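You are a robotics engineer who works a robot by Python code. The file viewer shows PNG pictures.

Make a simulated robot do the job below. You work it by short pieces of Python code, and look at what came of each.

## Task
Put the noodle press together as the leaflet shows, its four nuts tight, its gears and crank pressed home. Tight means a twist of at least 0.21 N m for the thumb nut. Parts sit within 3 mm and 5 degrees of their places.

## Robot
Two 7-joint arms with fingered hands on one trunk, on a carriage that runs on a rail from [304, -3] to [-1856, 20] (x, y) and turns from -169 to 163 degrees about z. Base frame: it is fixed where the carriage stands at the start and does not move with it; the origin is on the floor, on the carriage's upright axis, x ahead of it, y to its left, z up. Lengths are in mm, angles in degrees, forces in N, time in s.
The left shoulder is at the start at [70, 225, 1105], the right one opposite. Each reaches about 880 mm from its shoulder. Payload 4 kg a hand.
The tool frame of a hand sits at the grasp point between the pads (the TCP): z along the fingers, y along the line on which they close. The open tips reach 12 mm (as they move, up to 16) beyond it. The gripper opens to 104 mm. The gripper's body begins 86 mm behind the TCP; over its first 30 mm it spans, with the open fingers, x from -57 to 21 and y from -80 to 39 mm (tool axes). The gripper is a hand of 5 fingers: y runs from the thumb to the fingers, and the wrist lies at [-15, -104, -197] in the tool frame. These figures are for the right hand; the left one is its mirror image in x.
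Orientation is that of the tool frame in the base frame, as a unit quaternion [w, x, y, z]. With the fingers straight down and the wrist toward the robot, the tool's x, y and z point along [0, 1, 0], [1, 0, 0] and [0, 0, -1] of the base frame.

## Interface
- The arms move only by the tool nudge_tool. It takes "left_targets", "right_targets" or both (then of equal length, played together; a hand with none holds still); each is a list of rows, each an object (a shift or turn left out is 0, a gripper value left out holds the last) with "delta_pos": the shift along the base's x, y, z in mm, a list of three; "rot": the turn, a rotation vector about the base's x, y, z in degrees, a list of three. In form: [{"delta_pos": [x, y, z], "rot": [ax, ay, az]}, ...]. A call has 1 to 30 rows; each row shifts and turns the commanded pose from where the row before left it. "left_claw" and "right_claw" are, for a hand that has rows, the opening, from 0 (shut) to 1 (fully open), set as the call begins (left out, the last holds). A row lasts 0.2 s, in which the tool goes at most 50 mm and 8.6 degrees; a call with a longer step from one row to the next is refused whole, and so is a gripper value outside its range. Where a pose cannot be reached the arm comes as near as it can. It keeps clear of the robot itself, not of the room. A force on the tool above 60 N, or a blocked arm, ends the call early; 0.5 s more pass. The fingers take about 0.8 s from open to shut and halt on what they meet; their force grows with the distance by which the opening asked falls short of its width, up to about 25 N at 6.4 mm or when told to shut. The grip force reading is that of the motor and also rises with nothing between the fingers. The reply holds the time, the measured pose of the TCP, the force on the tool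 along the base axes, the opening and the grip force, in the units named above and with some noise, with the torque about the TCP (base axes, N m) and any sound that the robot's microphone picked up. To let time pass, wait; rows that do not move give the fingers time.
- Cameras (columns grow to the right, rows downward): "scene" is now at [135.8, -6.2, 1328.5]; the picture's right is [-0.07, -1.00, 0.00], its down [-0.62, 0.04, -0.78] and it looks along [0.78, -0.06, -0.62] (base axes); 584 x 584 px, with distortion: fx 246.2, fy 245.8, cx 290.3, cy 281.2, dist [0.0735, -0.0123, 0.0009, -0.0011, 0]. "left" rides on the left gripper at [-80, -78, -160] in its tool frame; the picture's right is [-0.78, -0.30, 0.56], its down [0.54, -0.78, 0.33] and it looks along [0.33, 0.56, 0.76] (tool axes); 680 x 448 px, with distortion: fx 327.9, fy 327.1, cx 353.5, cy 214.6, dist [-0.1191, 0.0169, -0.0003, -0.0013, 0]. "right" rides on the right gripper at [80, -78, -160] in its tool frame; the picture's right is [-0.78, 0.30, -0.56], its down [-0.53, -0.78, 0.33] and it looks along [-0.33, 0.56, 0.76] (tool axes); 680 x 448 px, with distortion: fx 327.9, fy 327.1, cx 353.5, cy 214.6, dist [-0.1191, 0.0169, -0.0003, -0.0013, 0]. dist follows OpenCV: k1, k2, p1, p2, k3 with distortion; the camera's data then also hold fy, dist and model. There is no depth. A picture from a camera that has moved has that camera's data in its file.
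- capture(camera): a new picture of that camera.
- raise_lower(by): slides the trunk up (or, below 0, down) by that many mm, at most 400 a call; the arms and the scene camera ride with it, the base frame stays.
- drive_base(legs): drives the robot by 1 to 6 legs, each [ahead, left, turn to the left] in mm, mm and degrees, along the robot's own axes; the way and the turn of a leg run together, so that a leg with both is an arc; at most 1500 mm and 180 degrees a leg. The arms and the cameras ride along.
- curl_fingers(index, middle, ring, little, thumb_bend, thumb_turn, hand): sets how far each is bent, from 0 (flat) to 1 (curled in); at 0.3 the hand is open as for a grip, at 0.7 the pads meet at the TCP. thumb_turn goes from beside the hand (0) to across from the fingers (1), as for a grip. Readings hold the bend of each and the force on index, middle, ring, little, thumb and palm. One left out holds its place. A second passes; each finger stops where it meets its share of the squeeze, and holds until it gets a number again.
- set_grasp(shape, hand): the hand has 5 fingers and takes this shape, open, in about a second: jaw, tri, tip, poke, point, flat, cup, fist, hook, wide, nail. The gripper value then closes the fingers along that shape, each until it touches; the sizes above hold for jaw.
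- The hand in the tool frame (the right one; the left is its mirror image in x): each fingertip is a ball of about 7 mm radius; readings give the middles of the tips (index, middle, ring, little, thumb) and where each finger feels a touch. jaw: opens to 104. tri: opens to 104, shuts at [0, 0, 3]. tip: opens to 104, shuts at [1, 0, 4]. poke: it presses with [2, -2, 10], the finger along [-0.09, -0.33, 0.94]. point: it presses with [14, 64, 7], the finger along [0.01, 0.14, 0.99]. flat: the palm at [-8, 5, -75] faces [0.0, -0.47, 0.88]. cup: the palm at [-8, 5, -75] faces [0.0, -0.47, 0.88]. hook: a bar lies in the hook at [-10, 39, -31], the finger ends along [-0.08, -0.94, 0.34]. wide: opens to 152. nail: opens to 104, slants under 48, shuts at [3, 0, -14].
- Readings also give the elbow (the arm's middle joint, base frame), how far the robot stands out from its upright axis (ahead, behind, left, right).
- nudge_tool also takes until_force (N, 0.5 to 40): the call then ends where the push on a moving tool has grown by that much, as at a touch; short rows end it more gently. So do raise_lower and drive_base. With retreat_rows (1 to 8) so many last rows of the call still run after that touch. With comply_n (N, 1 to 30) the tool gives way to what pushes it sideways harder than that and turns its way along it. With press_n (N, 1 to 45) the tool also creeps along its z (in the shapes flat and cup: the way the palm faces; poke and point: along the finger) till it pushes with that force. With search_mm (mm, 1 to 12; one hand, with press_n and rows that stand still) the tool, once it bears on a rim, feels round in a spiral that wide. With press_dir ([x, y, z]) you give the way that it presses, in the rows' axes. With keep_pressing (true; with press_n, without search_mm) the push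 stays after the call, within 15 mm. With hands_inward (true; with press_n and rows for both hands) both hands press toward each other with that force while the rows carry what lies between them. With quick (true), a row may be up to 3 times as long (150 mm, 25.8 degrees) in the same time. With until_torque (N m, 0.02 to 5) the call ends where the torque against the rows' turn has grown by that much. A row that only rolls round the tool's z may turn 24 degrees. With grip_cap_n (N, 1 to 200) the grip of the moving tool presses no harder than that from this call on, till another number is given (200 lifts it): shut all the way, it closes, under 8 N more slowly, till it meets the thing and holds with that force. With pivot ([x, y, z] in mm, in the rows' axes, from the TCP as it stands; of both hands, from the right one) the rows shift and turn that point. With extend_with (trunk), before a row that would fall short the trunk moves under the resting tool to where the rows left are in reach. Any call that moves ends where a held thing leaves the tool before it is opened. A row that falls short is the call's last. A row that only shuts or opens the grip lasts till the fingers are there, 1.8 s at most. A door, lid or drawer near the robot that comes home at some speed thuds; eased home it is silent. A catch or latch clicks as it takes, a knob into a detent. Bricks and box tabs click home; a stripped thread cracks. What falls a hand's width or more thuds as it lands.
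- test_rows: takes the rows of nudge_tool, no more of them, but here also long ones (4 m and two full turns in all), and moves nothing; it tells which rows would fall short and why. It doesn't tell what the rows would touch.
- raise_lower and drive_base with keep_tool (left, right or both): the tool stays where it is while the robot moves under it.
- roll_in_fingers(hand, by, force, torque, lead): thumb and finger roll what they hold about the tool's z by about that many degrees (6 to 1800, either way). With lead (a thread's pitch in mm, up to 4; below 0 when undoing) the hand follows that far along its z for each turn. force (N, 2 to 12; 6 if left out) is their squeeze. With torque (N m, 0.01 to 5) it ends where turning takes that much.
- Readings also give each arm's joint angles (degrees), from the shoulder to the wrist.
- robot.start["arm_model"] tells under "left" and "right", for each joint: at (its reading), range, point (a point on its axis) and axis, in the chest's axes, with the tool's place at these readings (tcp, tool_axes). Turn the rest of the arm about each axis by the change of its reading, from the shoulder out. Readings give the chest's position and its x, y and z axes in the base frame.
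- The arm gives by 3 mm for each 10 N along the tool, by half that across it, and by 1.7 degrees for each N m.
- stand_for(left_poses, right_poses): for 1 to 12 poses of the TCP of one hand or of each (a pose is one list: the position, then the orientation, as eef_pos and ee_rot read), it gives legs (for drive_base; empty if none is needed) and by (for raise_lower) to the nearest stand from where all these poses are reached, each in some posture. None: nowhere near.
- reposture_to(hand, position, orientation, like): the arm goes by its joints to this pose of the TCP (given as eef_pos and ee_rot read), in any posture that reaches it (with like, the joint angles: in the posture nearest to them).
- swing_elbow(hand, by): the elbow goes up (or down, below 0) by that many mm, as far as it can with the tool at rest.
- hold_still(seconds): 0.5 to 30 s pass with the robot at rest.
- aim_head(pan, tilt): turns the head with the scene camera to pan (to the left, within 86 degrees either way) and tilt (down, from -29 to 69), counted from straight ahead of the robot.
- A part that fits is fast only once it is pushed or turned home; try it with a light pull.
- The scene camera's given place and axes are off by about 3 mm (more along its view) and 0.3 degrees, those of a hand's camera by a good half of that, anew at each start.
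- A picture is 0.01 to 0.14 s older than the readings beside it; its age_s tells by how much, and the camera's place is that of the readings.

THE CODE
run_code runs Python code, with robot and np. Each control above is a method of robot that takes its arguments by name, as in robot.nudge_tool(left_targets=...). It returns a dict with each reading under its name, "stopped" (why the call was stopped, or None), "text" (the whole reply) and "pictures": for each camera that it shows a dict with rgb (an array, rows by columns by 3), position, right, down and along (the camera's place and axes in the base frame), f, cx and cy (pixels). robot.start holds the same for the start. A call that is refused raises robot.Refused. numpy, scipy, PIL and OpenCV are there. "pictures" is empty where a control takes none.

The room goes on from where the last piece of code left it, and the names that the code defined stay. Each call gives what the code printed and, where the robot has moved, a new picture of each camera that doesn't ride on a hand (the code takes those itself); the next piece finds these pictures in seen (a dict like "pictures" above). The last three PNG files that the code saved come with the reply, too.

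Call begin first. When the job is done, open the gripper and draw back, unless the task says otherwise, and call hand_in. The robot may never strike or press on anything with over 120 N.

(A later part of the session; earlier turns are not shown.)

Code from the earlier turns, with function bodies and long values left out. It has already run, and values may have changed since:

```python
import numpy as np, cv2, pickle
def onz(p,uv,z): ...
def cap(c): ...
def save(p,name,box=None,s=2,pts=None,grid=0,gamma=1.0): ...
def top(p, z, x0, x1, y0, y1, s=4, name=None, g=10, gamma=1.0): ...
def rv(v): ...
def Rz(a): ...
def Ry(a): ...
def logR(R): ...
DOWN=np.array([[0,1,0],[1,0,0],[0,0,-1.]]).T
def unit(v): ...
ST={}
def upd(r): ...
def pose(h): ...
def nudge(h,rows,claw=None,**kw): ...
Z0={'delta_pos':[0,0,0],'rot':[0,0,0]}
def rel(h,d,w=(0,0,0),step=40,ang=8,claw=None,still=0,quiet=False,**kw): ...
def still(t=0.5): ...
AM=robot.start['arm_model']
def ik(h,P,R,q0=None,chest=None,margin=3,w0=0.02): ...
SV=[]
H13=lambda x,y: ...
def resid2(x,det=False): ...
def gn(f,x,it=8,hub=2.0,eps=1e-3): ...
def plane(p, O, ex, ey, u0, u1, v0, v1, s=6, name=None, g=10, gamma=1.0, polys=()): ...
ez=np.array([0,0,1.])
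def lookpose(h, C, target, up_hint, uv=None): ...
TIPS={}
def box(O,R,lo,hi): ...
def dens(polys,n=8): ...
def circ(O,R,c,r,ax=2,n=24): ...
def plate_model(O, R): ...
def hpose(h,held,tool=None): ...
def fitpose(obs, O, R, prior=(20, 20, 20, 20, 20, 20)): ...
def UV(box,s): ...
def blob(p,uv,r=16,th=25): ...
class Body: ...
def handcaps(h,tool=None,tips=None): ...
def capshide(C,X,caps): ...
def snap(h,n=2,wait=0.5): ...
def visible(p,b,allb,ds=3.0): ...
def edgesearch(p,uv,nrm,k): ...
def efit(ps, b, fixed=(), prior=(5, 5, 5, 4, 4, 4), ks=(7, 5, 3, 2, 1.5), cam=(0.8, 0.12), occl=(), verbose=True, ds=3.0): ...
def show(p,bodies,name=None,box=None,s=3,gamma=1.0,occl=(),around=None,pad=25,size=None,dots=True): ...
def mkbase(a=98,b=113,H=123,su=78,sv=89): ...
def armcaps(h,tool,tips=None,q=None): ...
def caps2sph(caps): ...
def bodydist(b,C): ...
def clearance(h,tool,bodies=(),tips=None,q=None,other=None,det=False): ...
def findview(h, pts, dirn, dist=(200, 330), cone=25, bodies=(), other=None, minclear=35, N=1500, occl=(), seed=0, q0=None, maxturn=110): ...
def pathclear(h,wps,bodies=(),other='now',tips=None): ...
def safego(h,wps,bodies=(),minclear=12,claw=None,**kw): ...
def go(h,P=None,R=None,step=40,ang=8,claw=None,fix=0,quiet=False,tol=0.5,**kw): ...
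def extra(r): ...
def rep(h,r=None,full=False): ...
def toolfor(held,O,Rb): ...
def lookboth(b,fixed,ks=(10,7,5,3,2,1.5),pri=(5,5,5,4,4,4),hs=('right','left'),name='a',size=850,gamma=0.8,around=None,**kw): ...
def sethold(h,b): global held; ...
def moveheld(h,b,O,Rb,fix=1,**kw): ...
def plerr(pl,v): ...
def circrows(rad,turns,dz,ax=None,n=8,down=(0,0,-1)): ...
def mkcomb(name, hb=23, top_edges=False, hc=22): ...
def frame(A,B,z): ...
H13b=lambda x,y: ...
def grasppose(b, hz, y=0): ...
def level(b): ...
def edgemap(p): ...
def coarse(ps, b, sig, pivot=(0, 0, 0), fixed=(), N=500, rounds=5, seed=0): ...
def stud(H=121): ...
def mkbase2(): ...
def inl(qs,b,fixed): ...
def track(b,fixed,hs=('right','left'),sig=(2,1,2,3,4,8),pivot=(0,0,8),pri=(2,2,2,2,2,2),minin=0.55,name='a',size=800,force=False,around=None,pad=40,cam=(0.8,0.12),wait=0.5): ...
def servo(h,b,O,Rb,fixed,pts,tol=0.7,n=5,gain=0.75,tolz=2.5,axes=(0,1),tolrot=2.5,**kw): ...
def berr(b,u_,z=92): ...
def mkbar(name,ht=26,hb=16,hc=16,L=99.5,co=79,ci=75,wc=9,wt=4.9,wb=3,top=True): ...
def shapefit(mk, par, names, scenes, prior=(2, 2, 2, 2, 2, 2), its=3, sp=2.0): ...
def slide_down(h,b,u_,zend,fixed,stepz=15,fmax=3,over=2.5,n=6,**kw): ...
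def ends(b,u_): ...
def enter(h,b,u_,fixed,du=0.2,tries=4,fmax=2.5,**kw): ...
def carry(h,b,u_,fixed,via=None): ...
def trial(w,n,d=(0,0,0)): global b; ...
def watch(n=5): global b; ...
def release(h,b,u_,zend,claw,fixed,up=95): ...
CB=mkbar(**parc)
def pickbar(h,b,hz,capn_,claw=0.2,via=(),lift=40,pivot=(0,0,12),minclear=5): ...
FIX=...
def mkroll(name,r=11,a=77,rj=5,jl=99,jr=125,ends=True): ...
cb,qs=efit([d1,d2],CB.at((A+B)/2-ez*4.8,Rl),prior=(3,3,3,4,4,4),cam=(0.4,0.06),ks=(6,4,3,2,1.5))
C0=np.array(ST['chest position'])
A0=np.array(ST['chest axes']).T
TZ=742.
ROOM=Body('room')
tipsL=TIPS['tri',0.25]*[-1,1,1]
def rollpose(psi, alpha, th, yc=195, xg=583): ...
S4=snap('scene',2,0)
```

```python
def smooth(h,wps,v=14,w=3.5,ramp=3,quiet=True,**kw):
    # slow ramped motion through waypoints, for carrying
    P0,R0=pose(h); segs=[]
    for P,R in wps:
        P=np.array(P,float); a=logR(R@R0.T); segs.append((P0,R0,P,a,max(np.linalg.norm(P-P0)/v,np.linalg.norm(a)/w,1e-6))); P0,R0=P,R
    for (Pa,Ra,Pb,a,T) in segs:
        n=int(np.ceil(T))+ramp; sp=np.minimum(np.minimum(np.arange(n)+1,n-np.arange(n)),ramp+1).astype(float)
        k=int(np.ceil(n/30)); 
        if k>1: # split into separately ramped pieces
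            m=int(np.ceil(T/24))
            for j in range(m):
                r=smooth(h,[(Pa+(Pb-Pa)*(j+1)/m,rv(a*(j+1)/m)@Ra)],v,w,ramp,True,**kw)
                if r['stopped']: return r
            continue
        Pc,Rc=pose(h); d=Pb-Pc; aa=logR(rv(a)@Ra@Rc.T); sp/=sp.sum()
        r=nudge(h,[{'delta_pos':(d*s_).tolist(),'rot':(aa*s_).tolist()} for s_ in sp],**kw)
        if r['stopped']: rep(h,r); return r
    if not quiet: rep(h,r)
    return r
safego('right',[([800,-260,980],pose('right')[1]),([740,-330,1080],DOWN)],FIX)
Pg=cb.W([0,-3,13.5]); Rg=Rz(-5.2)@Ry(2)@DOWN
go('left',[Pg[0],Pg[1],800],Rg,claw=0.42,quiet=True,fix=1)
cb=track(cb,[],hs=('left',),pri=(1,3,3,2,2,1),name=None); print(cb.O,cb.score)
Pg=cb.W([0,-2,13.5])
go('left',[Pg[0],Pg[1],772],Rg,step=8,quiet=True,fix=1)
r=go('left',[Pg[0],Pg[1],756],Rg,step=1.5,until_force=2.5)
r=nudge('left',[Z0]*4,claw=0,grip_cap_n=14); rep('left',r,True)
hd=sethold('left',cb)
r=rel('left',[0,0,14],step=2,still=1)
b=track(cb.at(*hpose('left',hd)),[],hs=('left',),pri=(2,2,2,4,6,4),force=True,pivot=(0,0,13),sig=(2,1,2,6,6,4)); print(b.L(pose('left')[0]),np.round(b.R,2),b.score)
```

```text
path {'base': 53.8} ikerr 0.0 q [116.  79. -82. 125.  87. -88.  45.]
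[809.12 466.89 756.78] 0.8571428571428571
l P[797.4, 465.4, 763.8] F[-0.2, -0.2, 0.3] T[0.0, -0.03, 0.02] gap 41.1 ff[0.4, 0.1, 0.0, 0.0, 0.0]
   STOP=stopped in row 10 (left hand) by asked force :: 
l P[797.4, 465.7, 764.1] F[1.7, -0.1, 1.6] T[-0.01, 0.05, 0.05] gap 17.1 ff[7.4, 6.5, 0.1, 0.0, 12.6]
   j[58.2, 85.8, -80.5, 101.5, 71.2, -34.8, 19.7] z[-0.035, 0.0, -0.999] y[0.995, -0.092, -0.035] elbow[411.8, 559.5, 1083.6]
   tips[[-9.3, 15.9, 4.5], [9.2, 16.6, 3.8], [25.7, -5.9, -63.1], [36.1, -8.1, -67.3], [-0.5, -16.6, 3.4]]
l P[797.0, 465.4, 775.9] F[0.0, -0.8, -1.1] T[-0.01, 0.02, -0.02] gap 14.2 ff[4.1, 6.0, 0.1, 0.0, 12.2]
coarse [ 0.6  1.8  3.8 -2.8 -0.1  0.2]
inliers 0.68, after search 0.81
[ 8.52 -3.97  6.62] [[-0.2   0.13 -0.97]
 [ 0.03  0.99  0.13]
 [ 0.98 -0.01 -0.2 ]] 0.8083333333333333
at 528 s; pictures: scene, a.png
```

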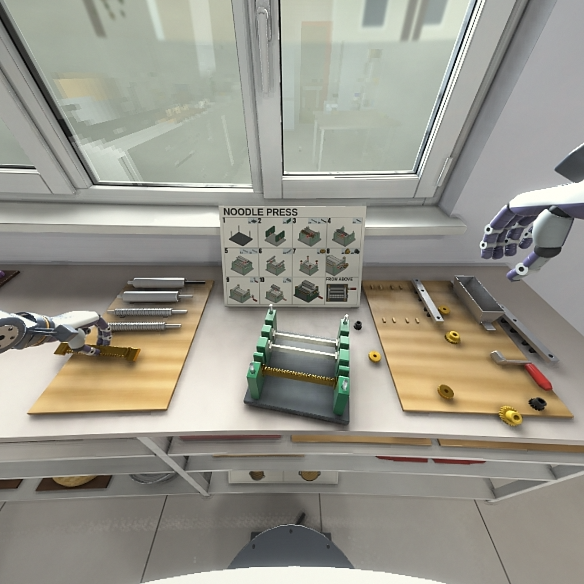

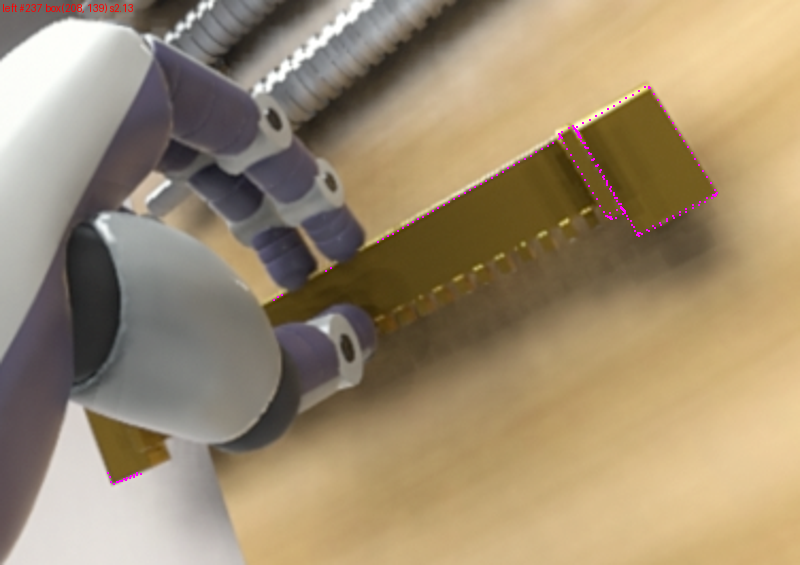

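```python
print(b.W([[-8.8,s_*77,z_] for s_ in(-1,1) for z_ in(0,22)]),b.W([[-4.8,s_*98,29] for s_ in(-1,1)]))
still(1); rep('left')
```

```text
[[797.28 392.1  761.56]
 [775.93 394.88 757.05]
 [817.42 544.77 760.61]
 [796.07 547.56 756.1 ]] [[765.58 375.08 759.66]
 [791.21 569.4  758.46]]
l P[796.9, 465.9, 776.6] F[-0.5, 0.0, -2.7] T[-0.05, -0.02, 0.0] gap 14.2 ff[4.1, 5.9, 0.0, 0.0, 12.2]
at 529 s; pictures: scene
```

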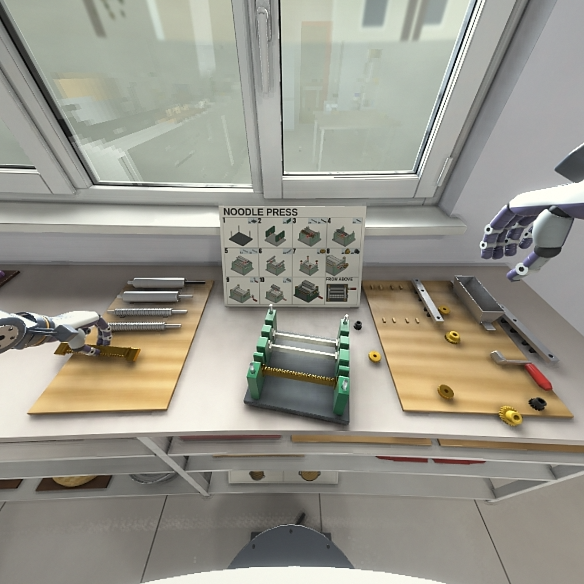

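```python
hd=sethold('left',b); P,R=pose('left')
r=smooth('left',[(P+[-35,-35,0],R)],v=3,quiet=False)
r=rel('left',[0,0,-14],step=1.5,until_force=4)
r=nudge('left',[Z0]*3,claw=0.42)
c0=b.at(*hpose('left',hd)); O=c0.O.copy(); O[2]=759.8; e=c0.R[:,1].copy(); e[2]=0; e=unit(e)
cb=track(CB.at(O,np.array([ez,e,np.cross(ez,e)]).T),[],hs=('left',),pri=(1,3,3,2,2,1),force=True,sig=(.5,3,3,4,1,.5),pivot=(0,0,11)); print(cb.O,np.round(cb.R,2),cb.score); rep('left')
```

```text
l P[760.5, 429.6, 777.2] F[-0.1, 0.0, -1.5] T[-0.04, -0.02, -0.01] gap 12.5 ff[4.4, 6.4, 0.0, 0.0, 13.0]
l P[761.4, 429.7, 772.9] F[0.1, 0.0, -1.6] T[0.0, 0.0, -0.04] gap 12.1 ff[4.7, 7.0, 0.0, 0.0, 13.3]
   STOP=stopped in row 7 (left hand) by asked force :: 
coarse [-0.5 -1.3  0.9 -0.4 -0.  -0.2]
inliers 0.90, after search 0.84
[769.56 431.3  759.89] [[-0.    0.14 -0.99]
 [ 0.    0.99  0.14]
 [ 1.   -0.   -0.  ]] 0.8976377952755905
l P[761.4, 429.8, 772.9] F[-0.7, -0.1, -0.6] T[-0.02, 0.02, 0.06] gap 43.6 ff[0.0, 0.0, 0.1, 0.1, 0.0]
at 538 s; pictures: scene, a.png
```

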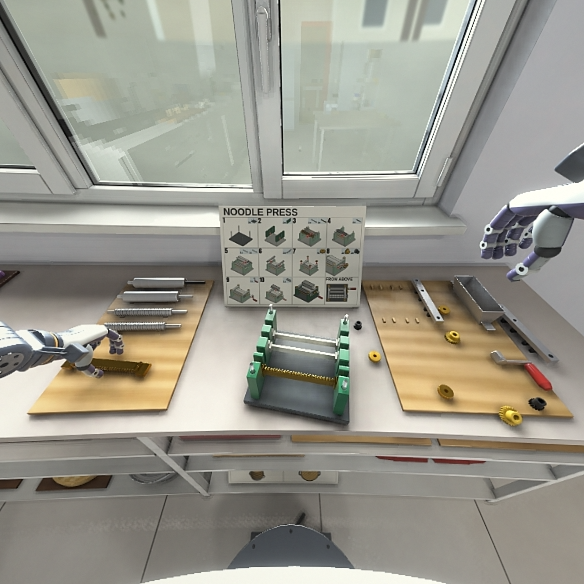

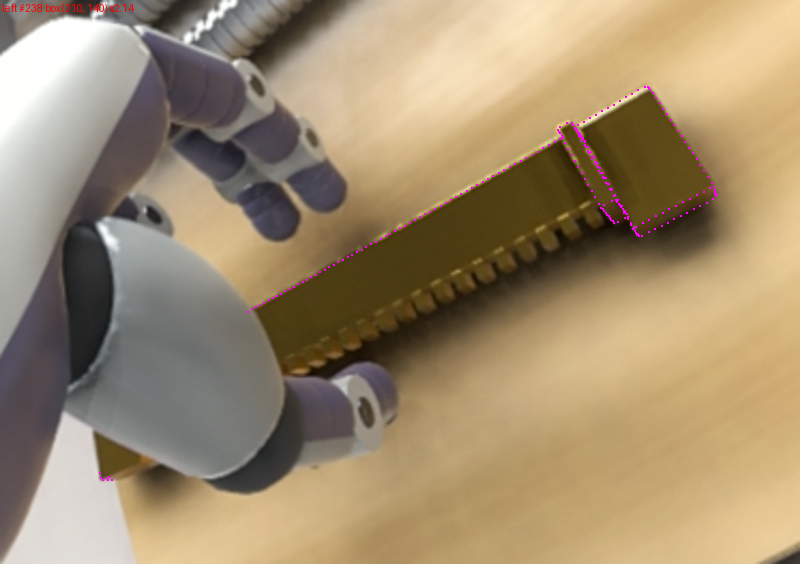

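```python
p=snap('left'); ps=cap('scene')
show(p,[cb],'a',box=(0,0,680,448),s=2)
save(ps,'b',s=2)
rep('left',full=True); rep('right',full=True); print(cb.O,cb.R, cb.boxes)
```

```text
l P[761.4, 429.7, 772.9] F[0.5, 0.4, 0.3] T[0.03, 0.0, 0.02] gap 43.6 ff[0.1, 0.1, 0.1, 0.0, 0.1]
   j[56.2, 90.2, -80.4, 112.9, 60.9, -35.8, 32.4] z[-0.034, -0.001, -0.999] y[0.995, -0.092, -0.034] elbow[390.3, 559.6, 1095.3]
   tips[[-8.9, 28.5, 3.6], [8.8, 28.8, 3.8], [24.7, -7.3, -55.0], [37.2, -7.7, -60.9], [-0.2, -29.8, 2.9]]
r P[738.6, -327.1, 1081.2] F[0.8, -0.3, 0.2] T[0.01, -0.01, -0.01] gap 37.1 ff[0.0, 0.1, 0.0, 0.1, 0.1]
   j[115.5, 78.4, -81.7, 125.3, 86.6, -89.0, 46.3] z[-0.003, -0.003, -1.0] y[1.0, 0.001, -0.003] elbow[441.3, -560.5, 1142.3]
   tips[[5.8, 25.7, 3.9], [-11.6, 26.0, 4.6], [-28.5, 26.0, 0.3], [-42.4, 27.8, -12.4], [-0.2, -26.4, 3.3]]
[769.56 431.3  759.89] [[-0.    0.14 -0.99]
 [ 0.    0.99  0.14]
 [ 1.   -0.   -0.  ]] [(array([ -4.8 , -98.61,   0.  ]), array([  4.8 , -78.99,  29.  ])), (array([ -8.65, -78.99,   0.  ]), array([  8.65, -75.28,  22.21])), (array([-4.8 , 78.99,  0.  ]), array([ 4.8 , 98.61, 29.  ])), (array([-8.65, 75.28,  0.  ]), array([ 8.65, 78.99, 22.21])), (array([ -2.8 , -75.28,   0.  ]), array([ 2.8 , 75.28, 21.1 ]))]
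at 538 s; pictures: scene, a.png, b.png
```

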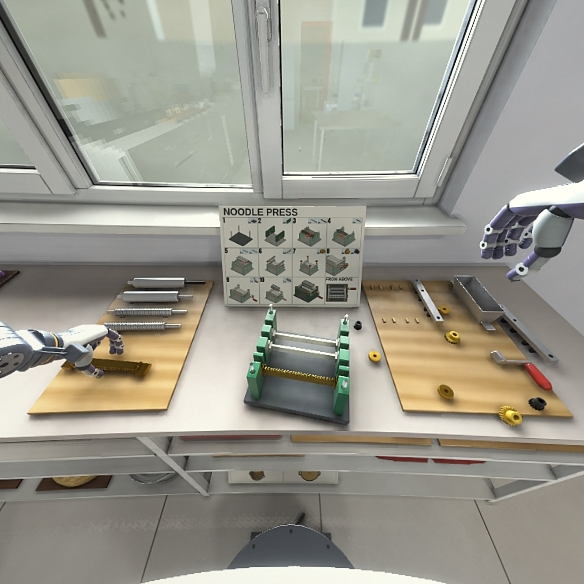

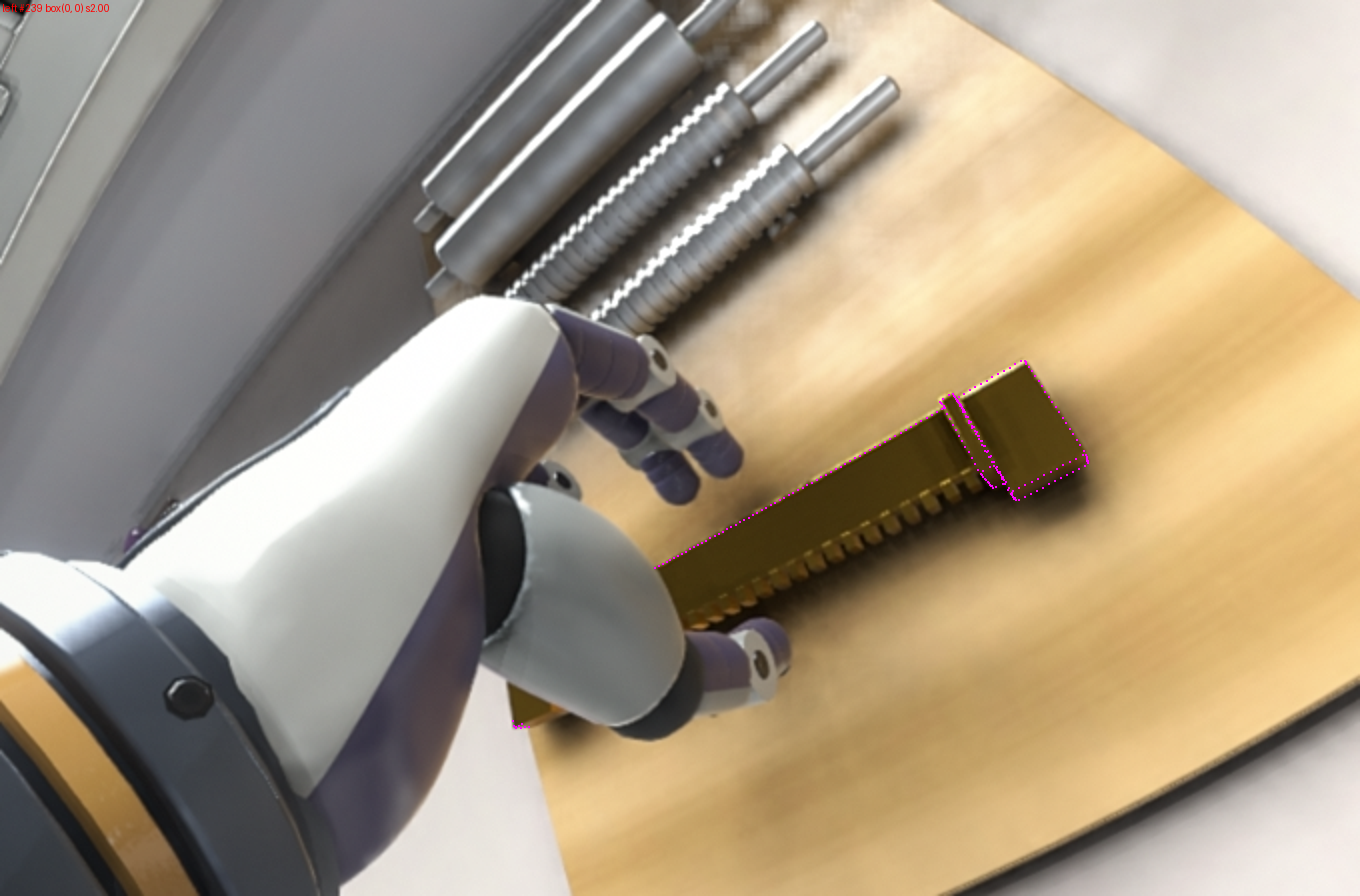

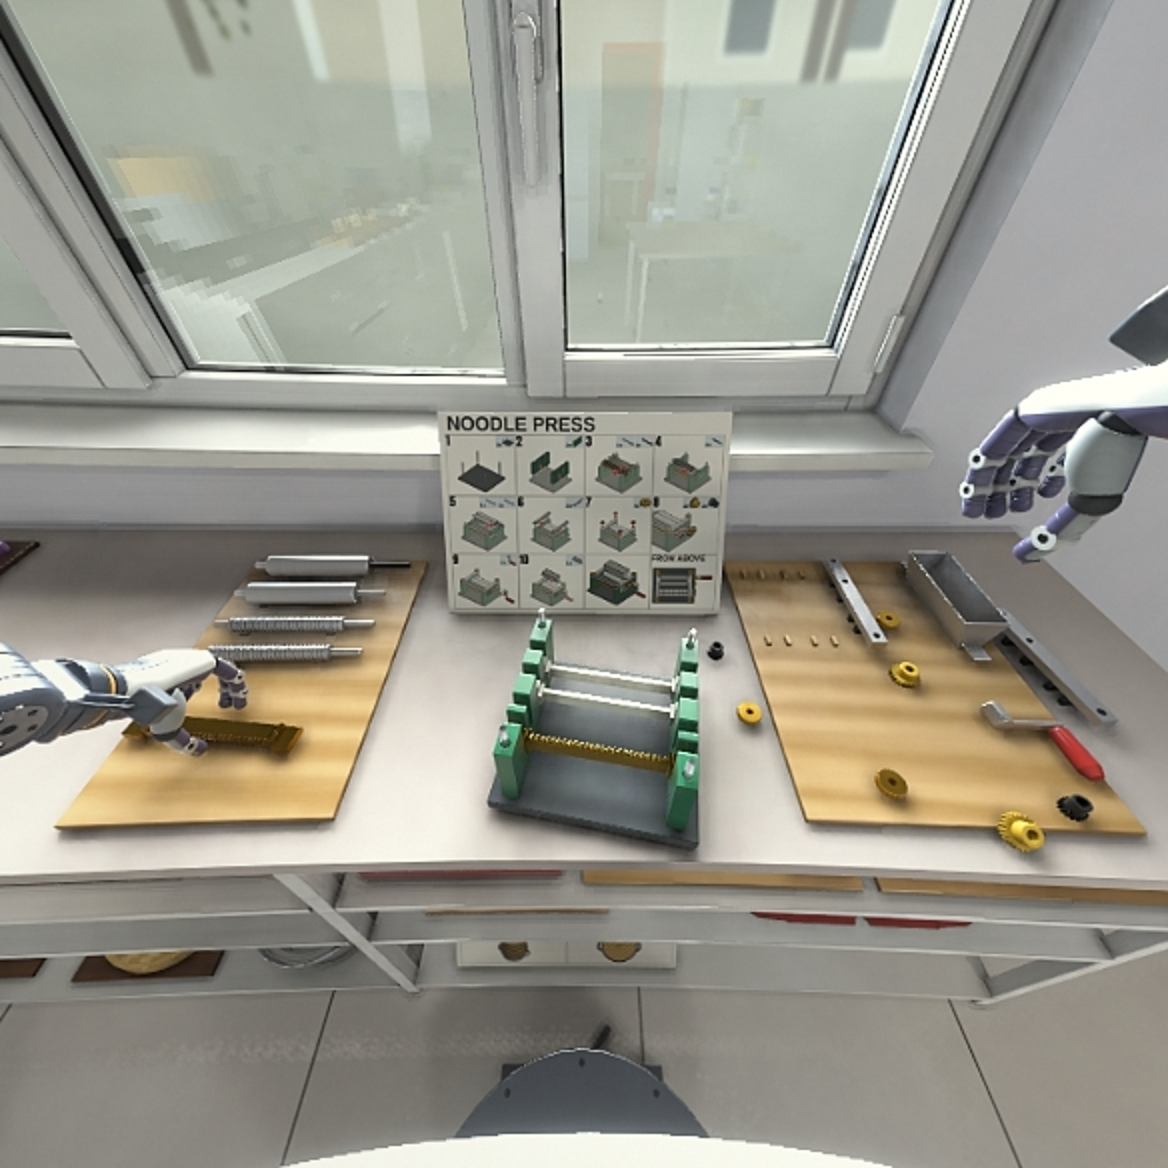

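```python
h='left'
yaw=np.degrees(np.arctan2(-cb.R[0,1],cb.R[1,1])); print(yaw)
Rg=Rz(yaw)@DOWN; Pg=cb.W([0,0,11]); Pg[2]=763.8
go(h,Pg+[0,0,6],Rg,step=3,ang=1.5,quiet=True)
r=go(h,Pg,Rg,step=1.5,until_force=3)
r=nudge(h,[Z0]*4,claw=0,grip_cap_n=14); rep(h,r,True)
hd=sethold(h,cb)
r=rel(h,[0,0,15],step=3,still=2)
b=track(cb.at(*hpose(h,hd)),[],hs=(h,),pri=(2,2,2,3,4,4),force=True,size=900,pivot=(0,0,11)); print('TCP in part',b.L(pose(h)[0]),b.O,b.R,'%.2f'%b.score)
```

```text
-7.890936986707581
l P[760.4, 434.0, 764.1] F[0.4, -0.6, -0.7] T[-0.03, 0.02, 0.0] gap 43.6 ff[0.0, 0.1, 0.0, 0.0, 0.0]
l P[760.9, 434.1, 763.9] F[0.4, -0.2, 1.2] T[0.01, 0.02, 0.01] gap 17.6 ff[6.9, 6.8, 0.0, 0.1, 13.1]
   j[54.8, 90.9, -81.4, 111.8, 61.3, -30.3, 28.6] z[0.006, -0.0, -1.0] y[0.99, -0.144, 0.006] elbow[386.1, 561.0, 1097.3]
   tips[[-8.8, 14.8, 4.2], [8.8, 14.3, 3.7], [24.8, -5.7, -64.1], [36.1, -7.3, -69.0], [0.2, -19.8, 2.9]]
l P[759.4, 434.2, 777.0] F[0.1, 0.6, -2.0] T[0.0, -0.02, -0.01] gap 17.6 ff[6.4, 6.6, 0.0, 0.1, 13.0]
coarse [-1.   0.5 -0.6 -0.6  6.8  0.3]
inliers 0.88, after search 0.81
TCP in part [ 5.77  1.31 10.61] [769.65 431.64 770.9 ] [[ 0.02  0.13 -0.99]
 [-0.03  0.99  0.13]
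 [ 1.    0.02  0.02]] 0.88
at 544 s; pictures: scene, a.png
```

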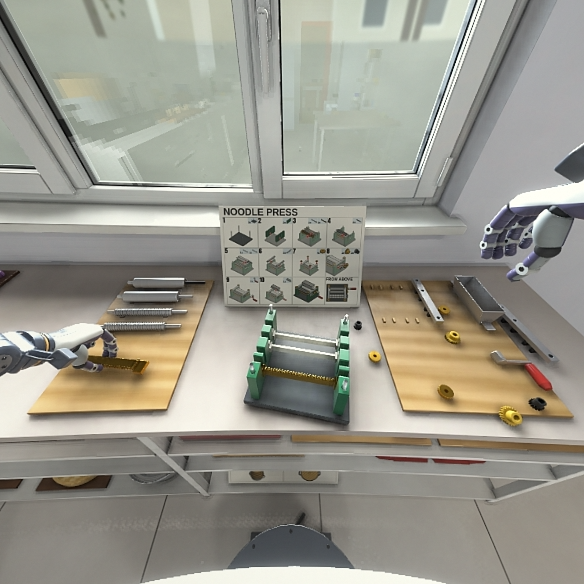

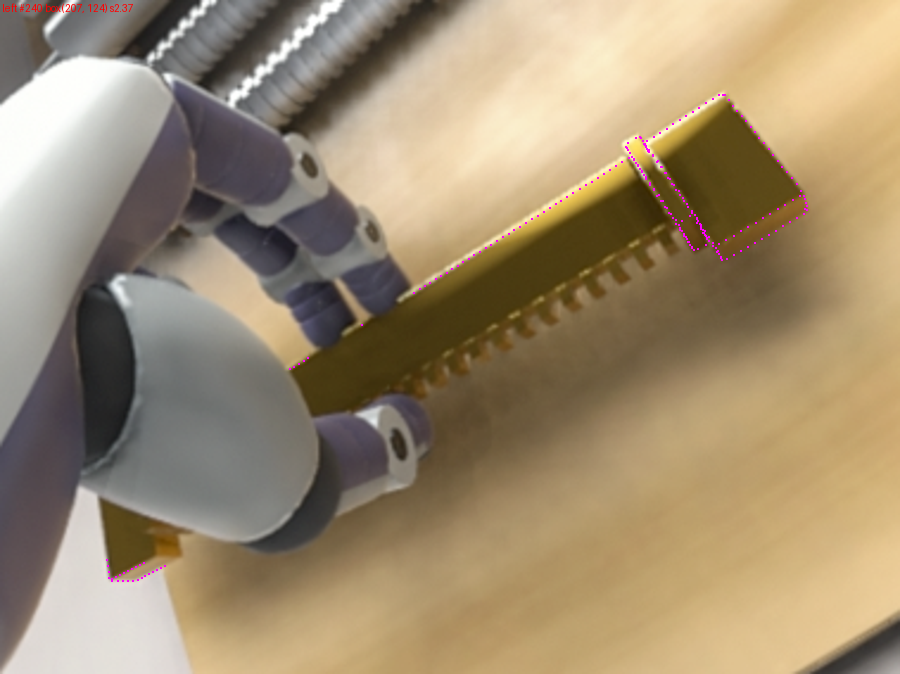

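```python
cb=b; hd=sethold(h,cb); P,R=pose(h)
Rt=Rz(91)@DOWN
wps=[([745,530,777],Rz(25)@DOWN),([700,595,777],Rt)]
pathclear(h,wps)
r=smooth(h,wps,v=8,w=3)
rep(h,r,True)
b=track(cb.at(*hpose(h,hd)),[],hs=(h,),pri=(2,2,2,3,4,4),force=True,size=900,pivot=(0,0,11)); print('TCP in part',b.L(pose(h)[0]),b.O,b.R,'%.2f'%b.score)
save(b.qs[0],'b',s=2)
```

```text
path {'room': 22.3} ikerr 0.0 q [ 59.  89. -81. 105.  48. -83. 117.]
l P[698.8, 595.4, 774.5] F[0.3, -0.7, -1.7] T[0.0, 0.0, -0.05] gap 17.5 ff[7.4, 6.2, 0.1, 0.0, 13.7]
   j[55.0, 88.8, -77.3, 104.5, 48.4, -83.3, 116.7] z[-0.004, -0.004, -1.0] y[-0.012, 1.0, -0.004] elbow[396.4, 558.9, 1092.6]
   tips[[-8.8, 14.8, 4.2], [8.8, 14.3, 3.7], [25.9, -5.0, -65.9], [36.9, -6.0, -69.8], [-0.5, -18.7, 2.8]]
coarse [ 1.2  0.5  1.1 -0.6  6.4  2.2]
inliers 0.97, after search 0.92
TCP in part [3.6  1.47 9.59] [699.52 605.1  770.79] [[ 0.02 -1.    0.03]
 [ 0.01 -0.03 -1.  ]
 [ 1.    0.02  0.01]] 0.97
at 554 s; pictures: scene, a.png, b.png
```

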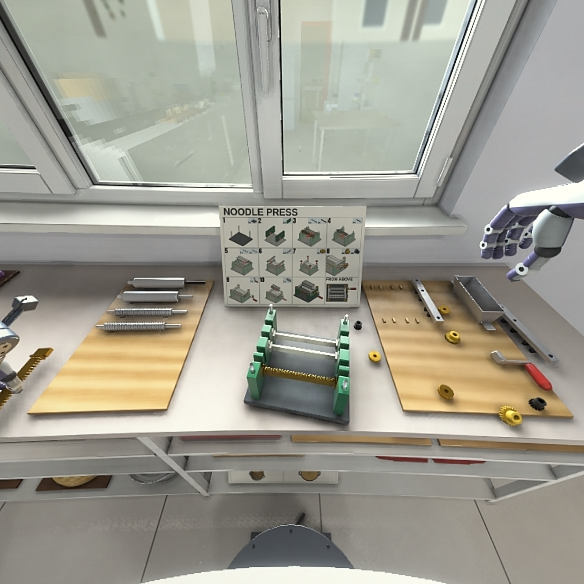

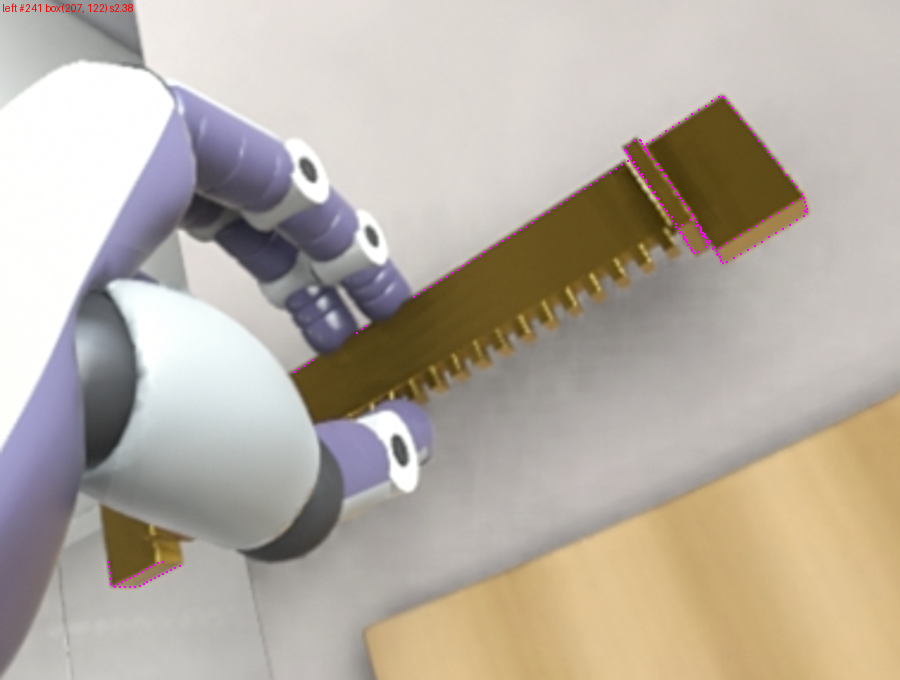

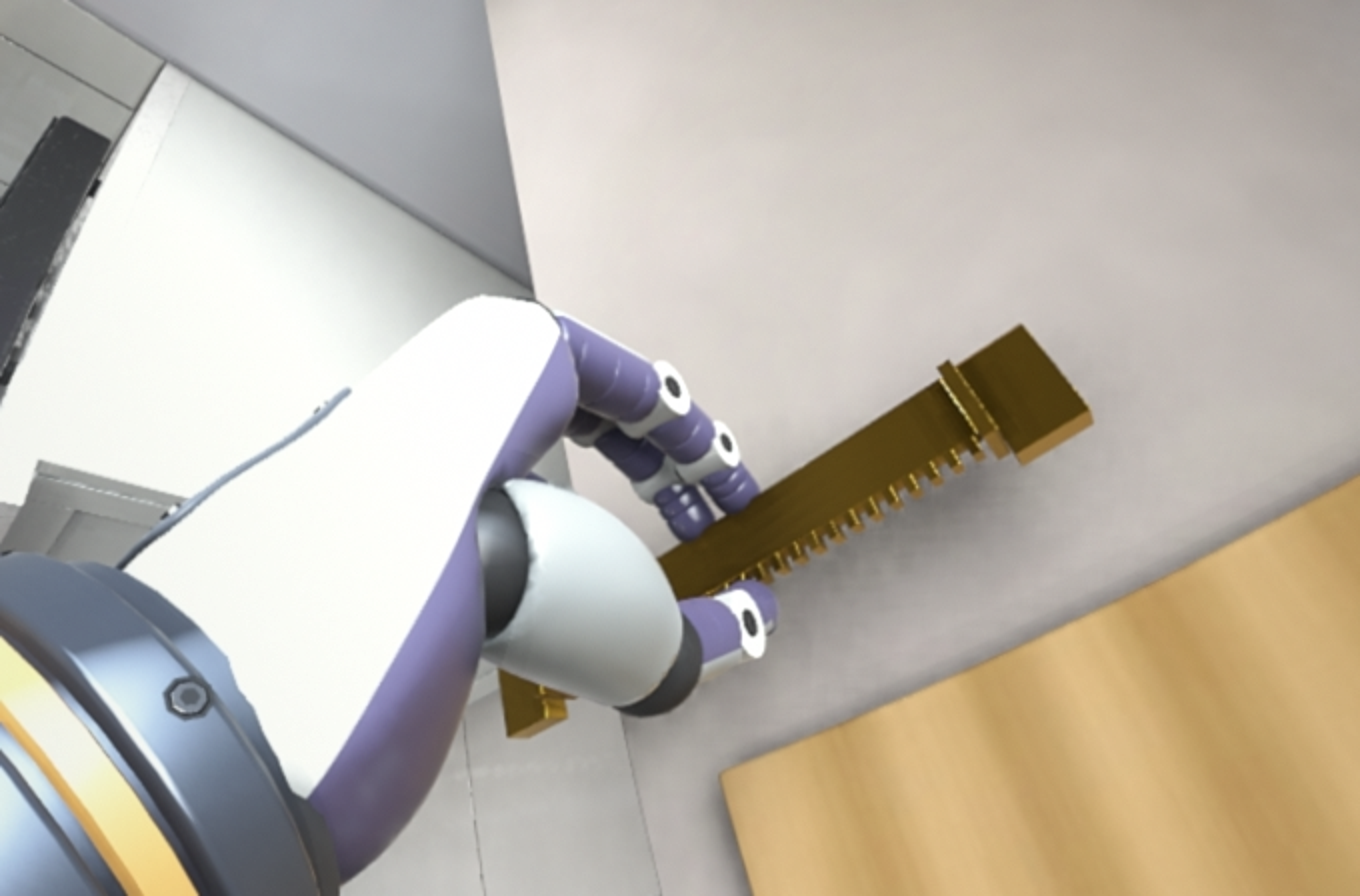

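```python
q=b.qs[0]
for uv in [(487/2,2),(530/2,280/2),(625/2,740/2),(660/2,890/2)]: print(onz(q,uv,742))
cb=b
r=smooth(h,[([675,595,766],Rz(89.5)@DOWN)],v=5,w=2)
hd=sethold(h,cb) if False else hd
r=rel(h,[0,0,-14],step=1.5,until_force=2.5)
b=track(cb.at(*hpose(h,hd)),[],hs=(h,),pri=(2,2,2,3,4,4),force=True,size=900,pivot=(0,0,11)); print('TCP in part',b.L(pose(h)[0]),b.O,b.R,'%.2f'%b.score)
```

```text
[ 630.67 1196.61  742.  ]
[621.82 808.35 742.  ]
[620.23 565.28 742.  ]
[619.92 516.25 742.  ]
l P[675.6, 593.9, 756.8] F[0.0, 0.8, 2.0] T[0.02, -0.03, 0.02] gap 14.6 ff[5.9, 4.5, 0.0, 0.0, 12.8]
   STOP=stopped in row 10 (left hand) by asked force :: 
coarse [-3.6 -0.2  4.5 -1.4 -7.3  3.4]
inliers 0.43, after search 0.81
TCP in part [8.67 1.36 5.59] [677.2  600.82 749.32] [[-0.03 -1.   -0.01]
 [-0.16  0.01 -0.99]
 [ 0.99 -0.03 -0.16]] 0.81
at 559 s; pictures: scene, a.png
```

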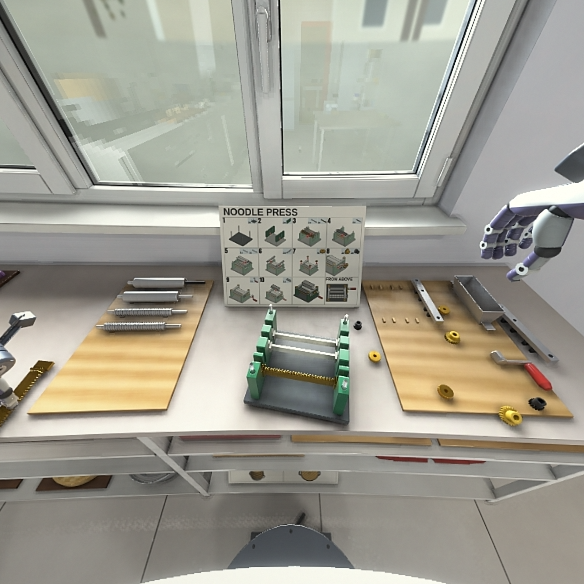

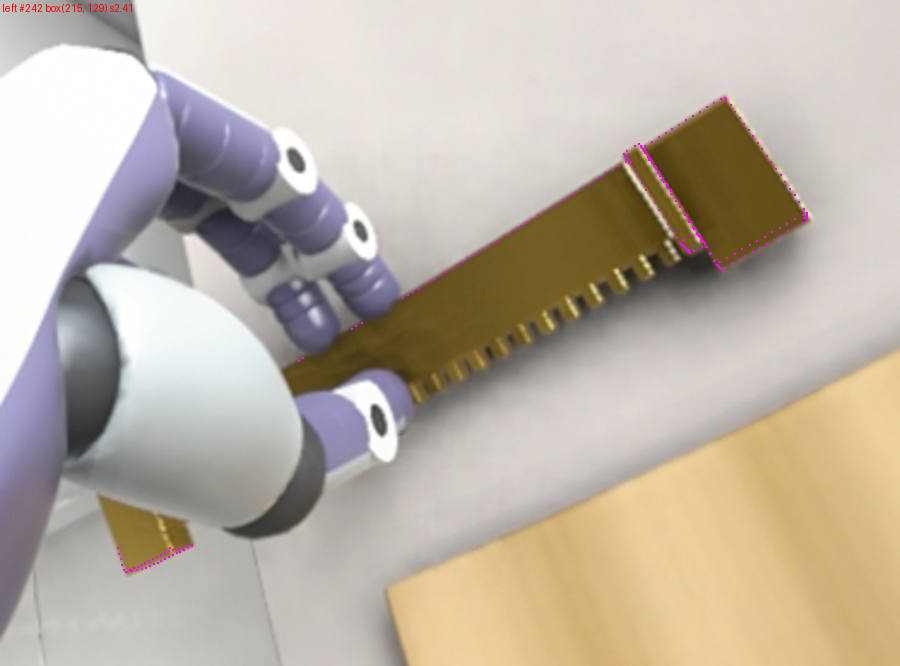

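```python
cb=b
r=nudge(h,[Z0]*3,claw=0.42); rep(h,r)
r=rel(h,[0,0,25],step=5,quiet=True)
P,R=pose(h)
go(h,[640,595,800],R,step=12,quiet=True)
cb0=cb.at([677,601,747],Rz(90)@np.array([[0,0,-1],[0,1,0],[1,0,0.]])@Rz(0))
b=track(cb0,[],hs=(h,),pri=(3,3,3,3,4,4),force=True,size=1000,pivot=(0,0,11)); print(b.O,b.R,'%.2f'%b.score)
print(b.W([[0,98.6,0],[0,98.6,29],[0,-98.6,0]]))
```

```text
l P[675.4, 594.0, 756.8] F[0.7, 1.1, 0.7] T[-0.01, -0.03, 0.01] gap 44.7 ff[0.1, 0.0, 0.0, 0.0, 0.1]
coarse [-5.3  0.2 -1.4 -2.6 -7.6  4.6]
inliers 0.90, after search 0.82
[676.51 600.3  746.53] [[-0.03 -1.   -0.04]
 [-0.    0.04 -1.  ]
 [ 1.   -0.03 -0.  ]] 0.90
[[578.03 604.49 743.92]
 [576.8  575.52 743.81]
 [774.99 596.11 749.13]]
at 564 s; pictures: scene, a.png
```

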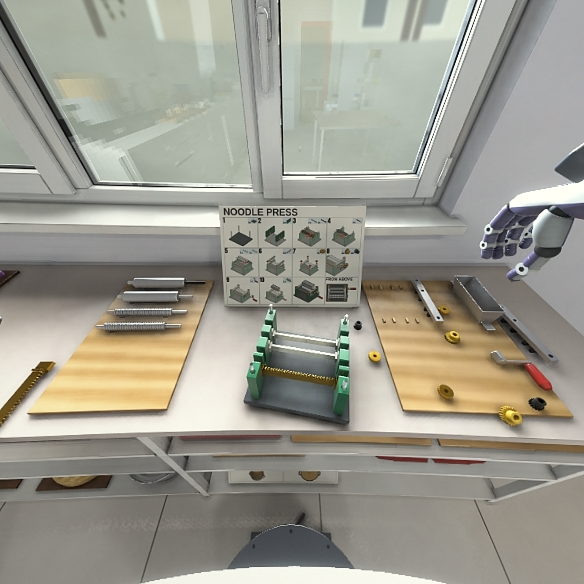

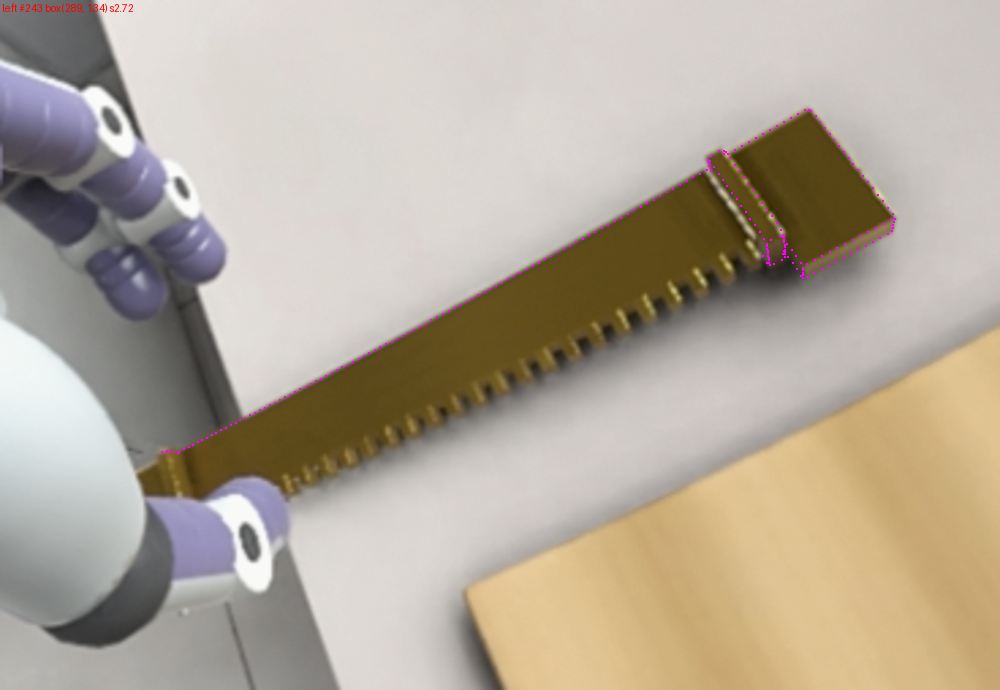

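```python
cb=b
print(AM['left']['range'])
def combroll(th,lift=1.0):
    yawc=np.degrees(np.arctan2(-cb.R[1,1],-cb.R[0,1]))
    R0=Rz(yawc+90)@np.array([[0,0,-1],[0,1,0],[1,0,0.]]); ax=R0[:,1]
    R=rv(ax*th)@R0
    N=cb.W([0,87,0]); N[2]=742+2.0*np.cos(np.radians(th))+lift*min(1,th/15); N=N-R0[:,2]*5*np.sin(np.radians(th))
    return cb.at(N-R@[0,87,0],R)
def tabtool(c): return c.W([3.0,87,14.5]), c.R@np.array([[0,1,0],[0,0,-1],[-1,0,0.]]).T
c=combroll(0); P,R=tabtool(c); print(P,R,np.linalg.det(R),logR(R@pose(h)[1].T))
C,A=np.array(ST['chest position']),np.array(ST['chest axes']).T
for dz in (0,-60,-120,-160):
    q=np.array(ST['left_joint angles']); out=[]
    for th in range(0,91,10):
        P,R=tabtool(combroll(th)); q,e=ik(h,P,R,q,chest=(C+[0,0,dz],A)); out.append(round(e,1))
    print(dz,out,np.round(q))
for th in (0,30,60,90): print(th,tabtool(combroll(th))[0],clearance(h,tabtool(combroll(th)),det=True))
```

```text
[[-66.0, 170.0], [-23.0, 147.0], [-147.0, 147.0], [2.0, 144.0], [-164.0, 164.0], [-115.0, 115.0], [-172.0, 172.0]]
[589.   589.51 747.  ] [[-1.    0.04  0.  ]
 [ 0.04  1.    0.  ]
 [ 0.    0.   -1.  ]] 1.0 [-0.34  0.35 -2.55]
0 [0.0, 0.0, 0.0, 0.0, 0.0, 0.0, 0.0, 0.0, 0.0, 7.6] [  43.   68. -101.   12.  161. -112.   21.]
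-60 [0.0, 0.0, 0.0, 0.0, 0.0, 0.0, 0.0, 0.0, 0.0, 0.2] [  58.   77. -107.   26.  157. -112.   27.]
-120 [0.0, 0.0, 0.0, 0.0, 0.0, 0.0, 0.0, 0.0, 0.0, 0.3] [ 102.   84. -144.   38.  155. -112.   33.]
-160 [0.0, 0.0, 0.0, 0.0, 0.0, 0.0, 0.0, 0.0, 0.0, 1.3] [ -35.   99.  -11.   42.  161. -112.   33.]
0 [589.   589.51 747.  ] {'room': 14.5}
30 [589.25 595.45 754.58] {'room': 12.3}
60 [589.6  603.68 758.06] {'room': 10.3}
90 [589.96 611.99 757.5 ] {'room': 8.1}
at 564 s; pictures: none, as the robot has not moved
```

```python
r=upd(robot.raise_lower(by=-100,keep_tool='left')); rep('left',r,True); rep('right')
Pg,Rg=tabtool(cb)
go(h,[Pg[0],Pg[1],790],Rg,step=12,claw=0.55,quiet=True)
go(h,Pg+[0,0,20],Rg,step=8,quiet=True)
r=go(h,Pg,Rg,step=3,until_force=3)
b=track(cb,[],hs=(h,),pri=(2,2,1,1,1,2),size=1000,pivot=(0,0,11)); print(b.O,b.R,'%.2f'%b.score,'TCP in part',b.L(pose(h)[0]))
save(b.qs[0],'b',s=2)
```

```text
l P[640.6, 594.2, 798.4] F[-0.1, -0.1, 0.4] T[-0.02, -0.02, 0.0] gap 44.7 ff[0.0, 0.0, 0.0, 0.1, 0.1]
   j[60.2, 105.2, -67.7, 119.0, 57.6, -91.6, 108.2] z[0.006, 0.004, -1.0] y[-0.002, 1.0, 0.004] elbow[313.6, 555.7, 1046.5]
   tips[[-8.8, 29.3, 3.8], [9.5, 29.2, 4.4], [24.7, -7.5, -55.0], [36.5, -7.8, -62.9], [-0.2, -30.2, 2.9]]
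r P[739.1, -326.6, 981.7] F[-0.5, -0.3, 0.4] T[0.03, 0.01, 0.0] gap 37.1 ff[0.0, 0.0, 0.1, 0.1, 0.1]
l P[591.2, 587.9, 747.0] F[0.1, -0.7, 1.1] T[0.0, 0.02, 0.03] gap 55.8 ff[0.0, 0.1, 0.0, 0.0, 0.0]
[676.18 600.72 746.03] [[-0.05 -1.   -0.05]
 [-0.    0.05 -1.  ]
 [ 1.   -0.05 -0.  ]] 0.80 TCP in part [ 5.24 84.18 16.93]
at 571 s; pictures: scene, a.png, b.png
```

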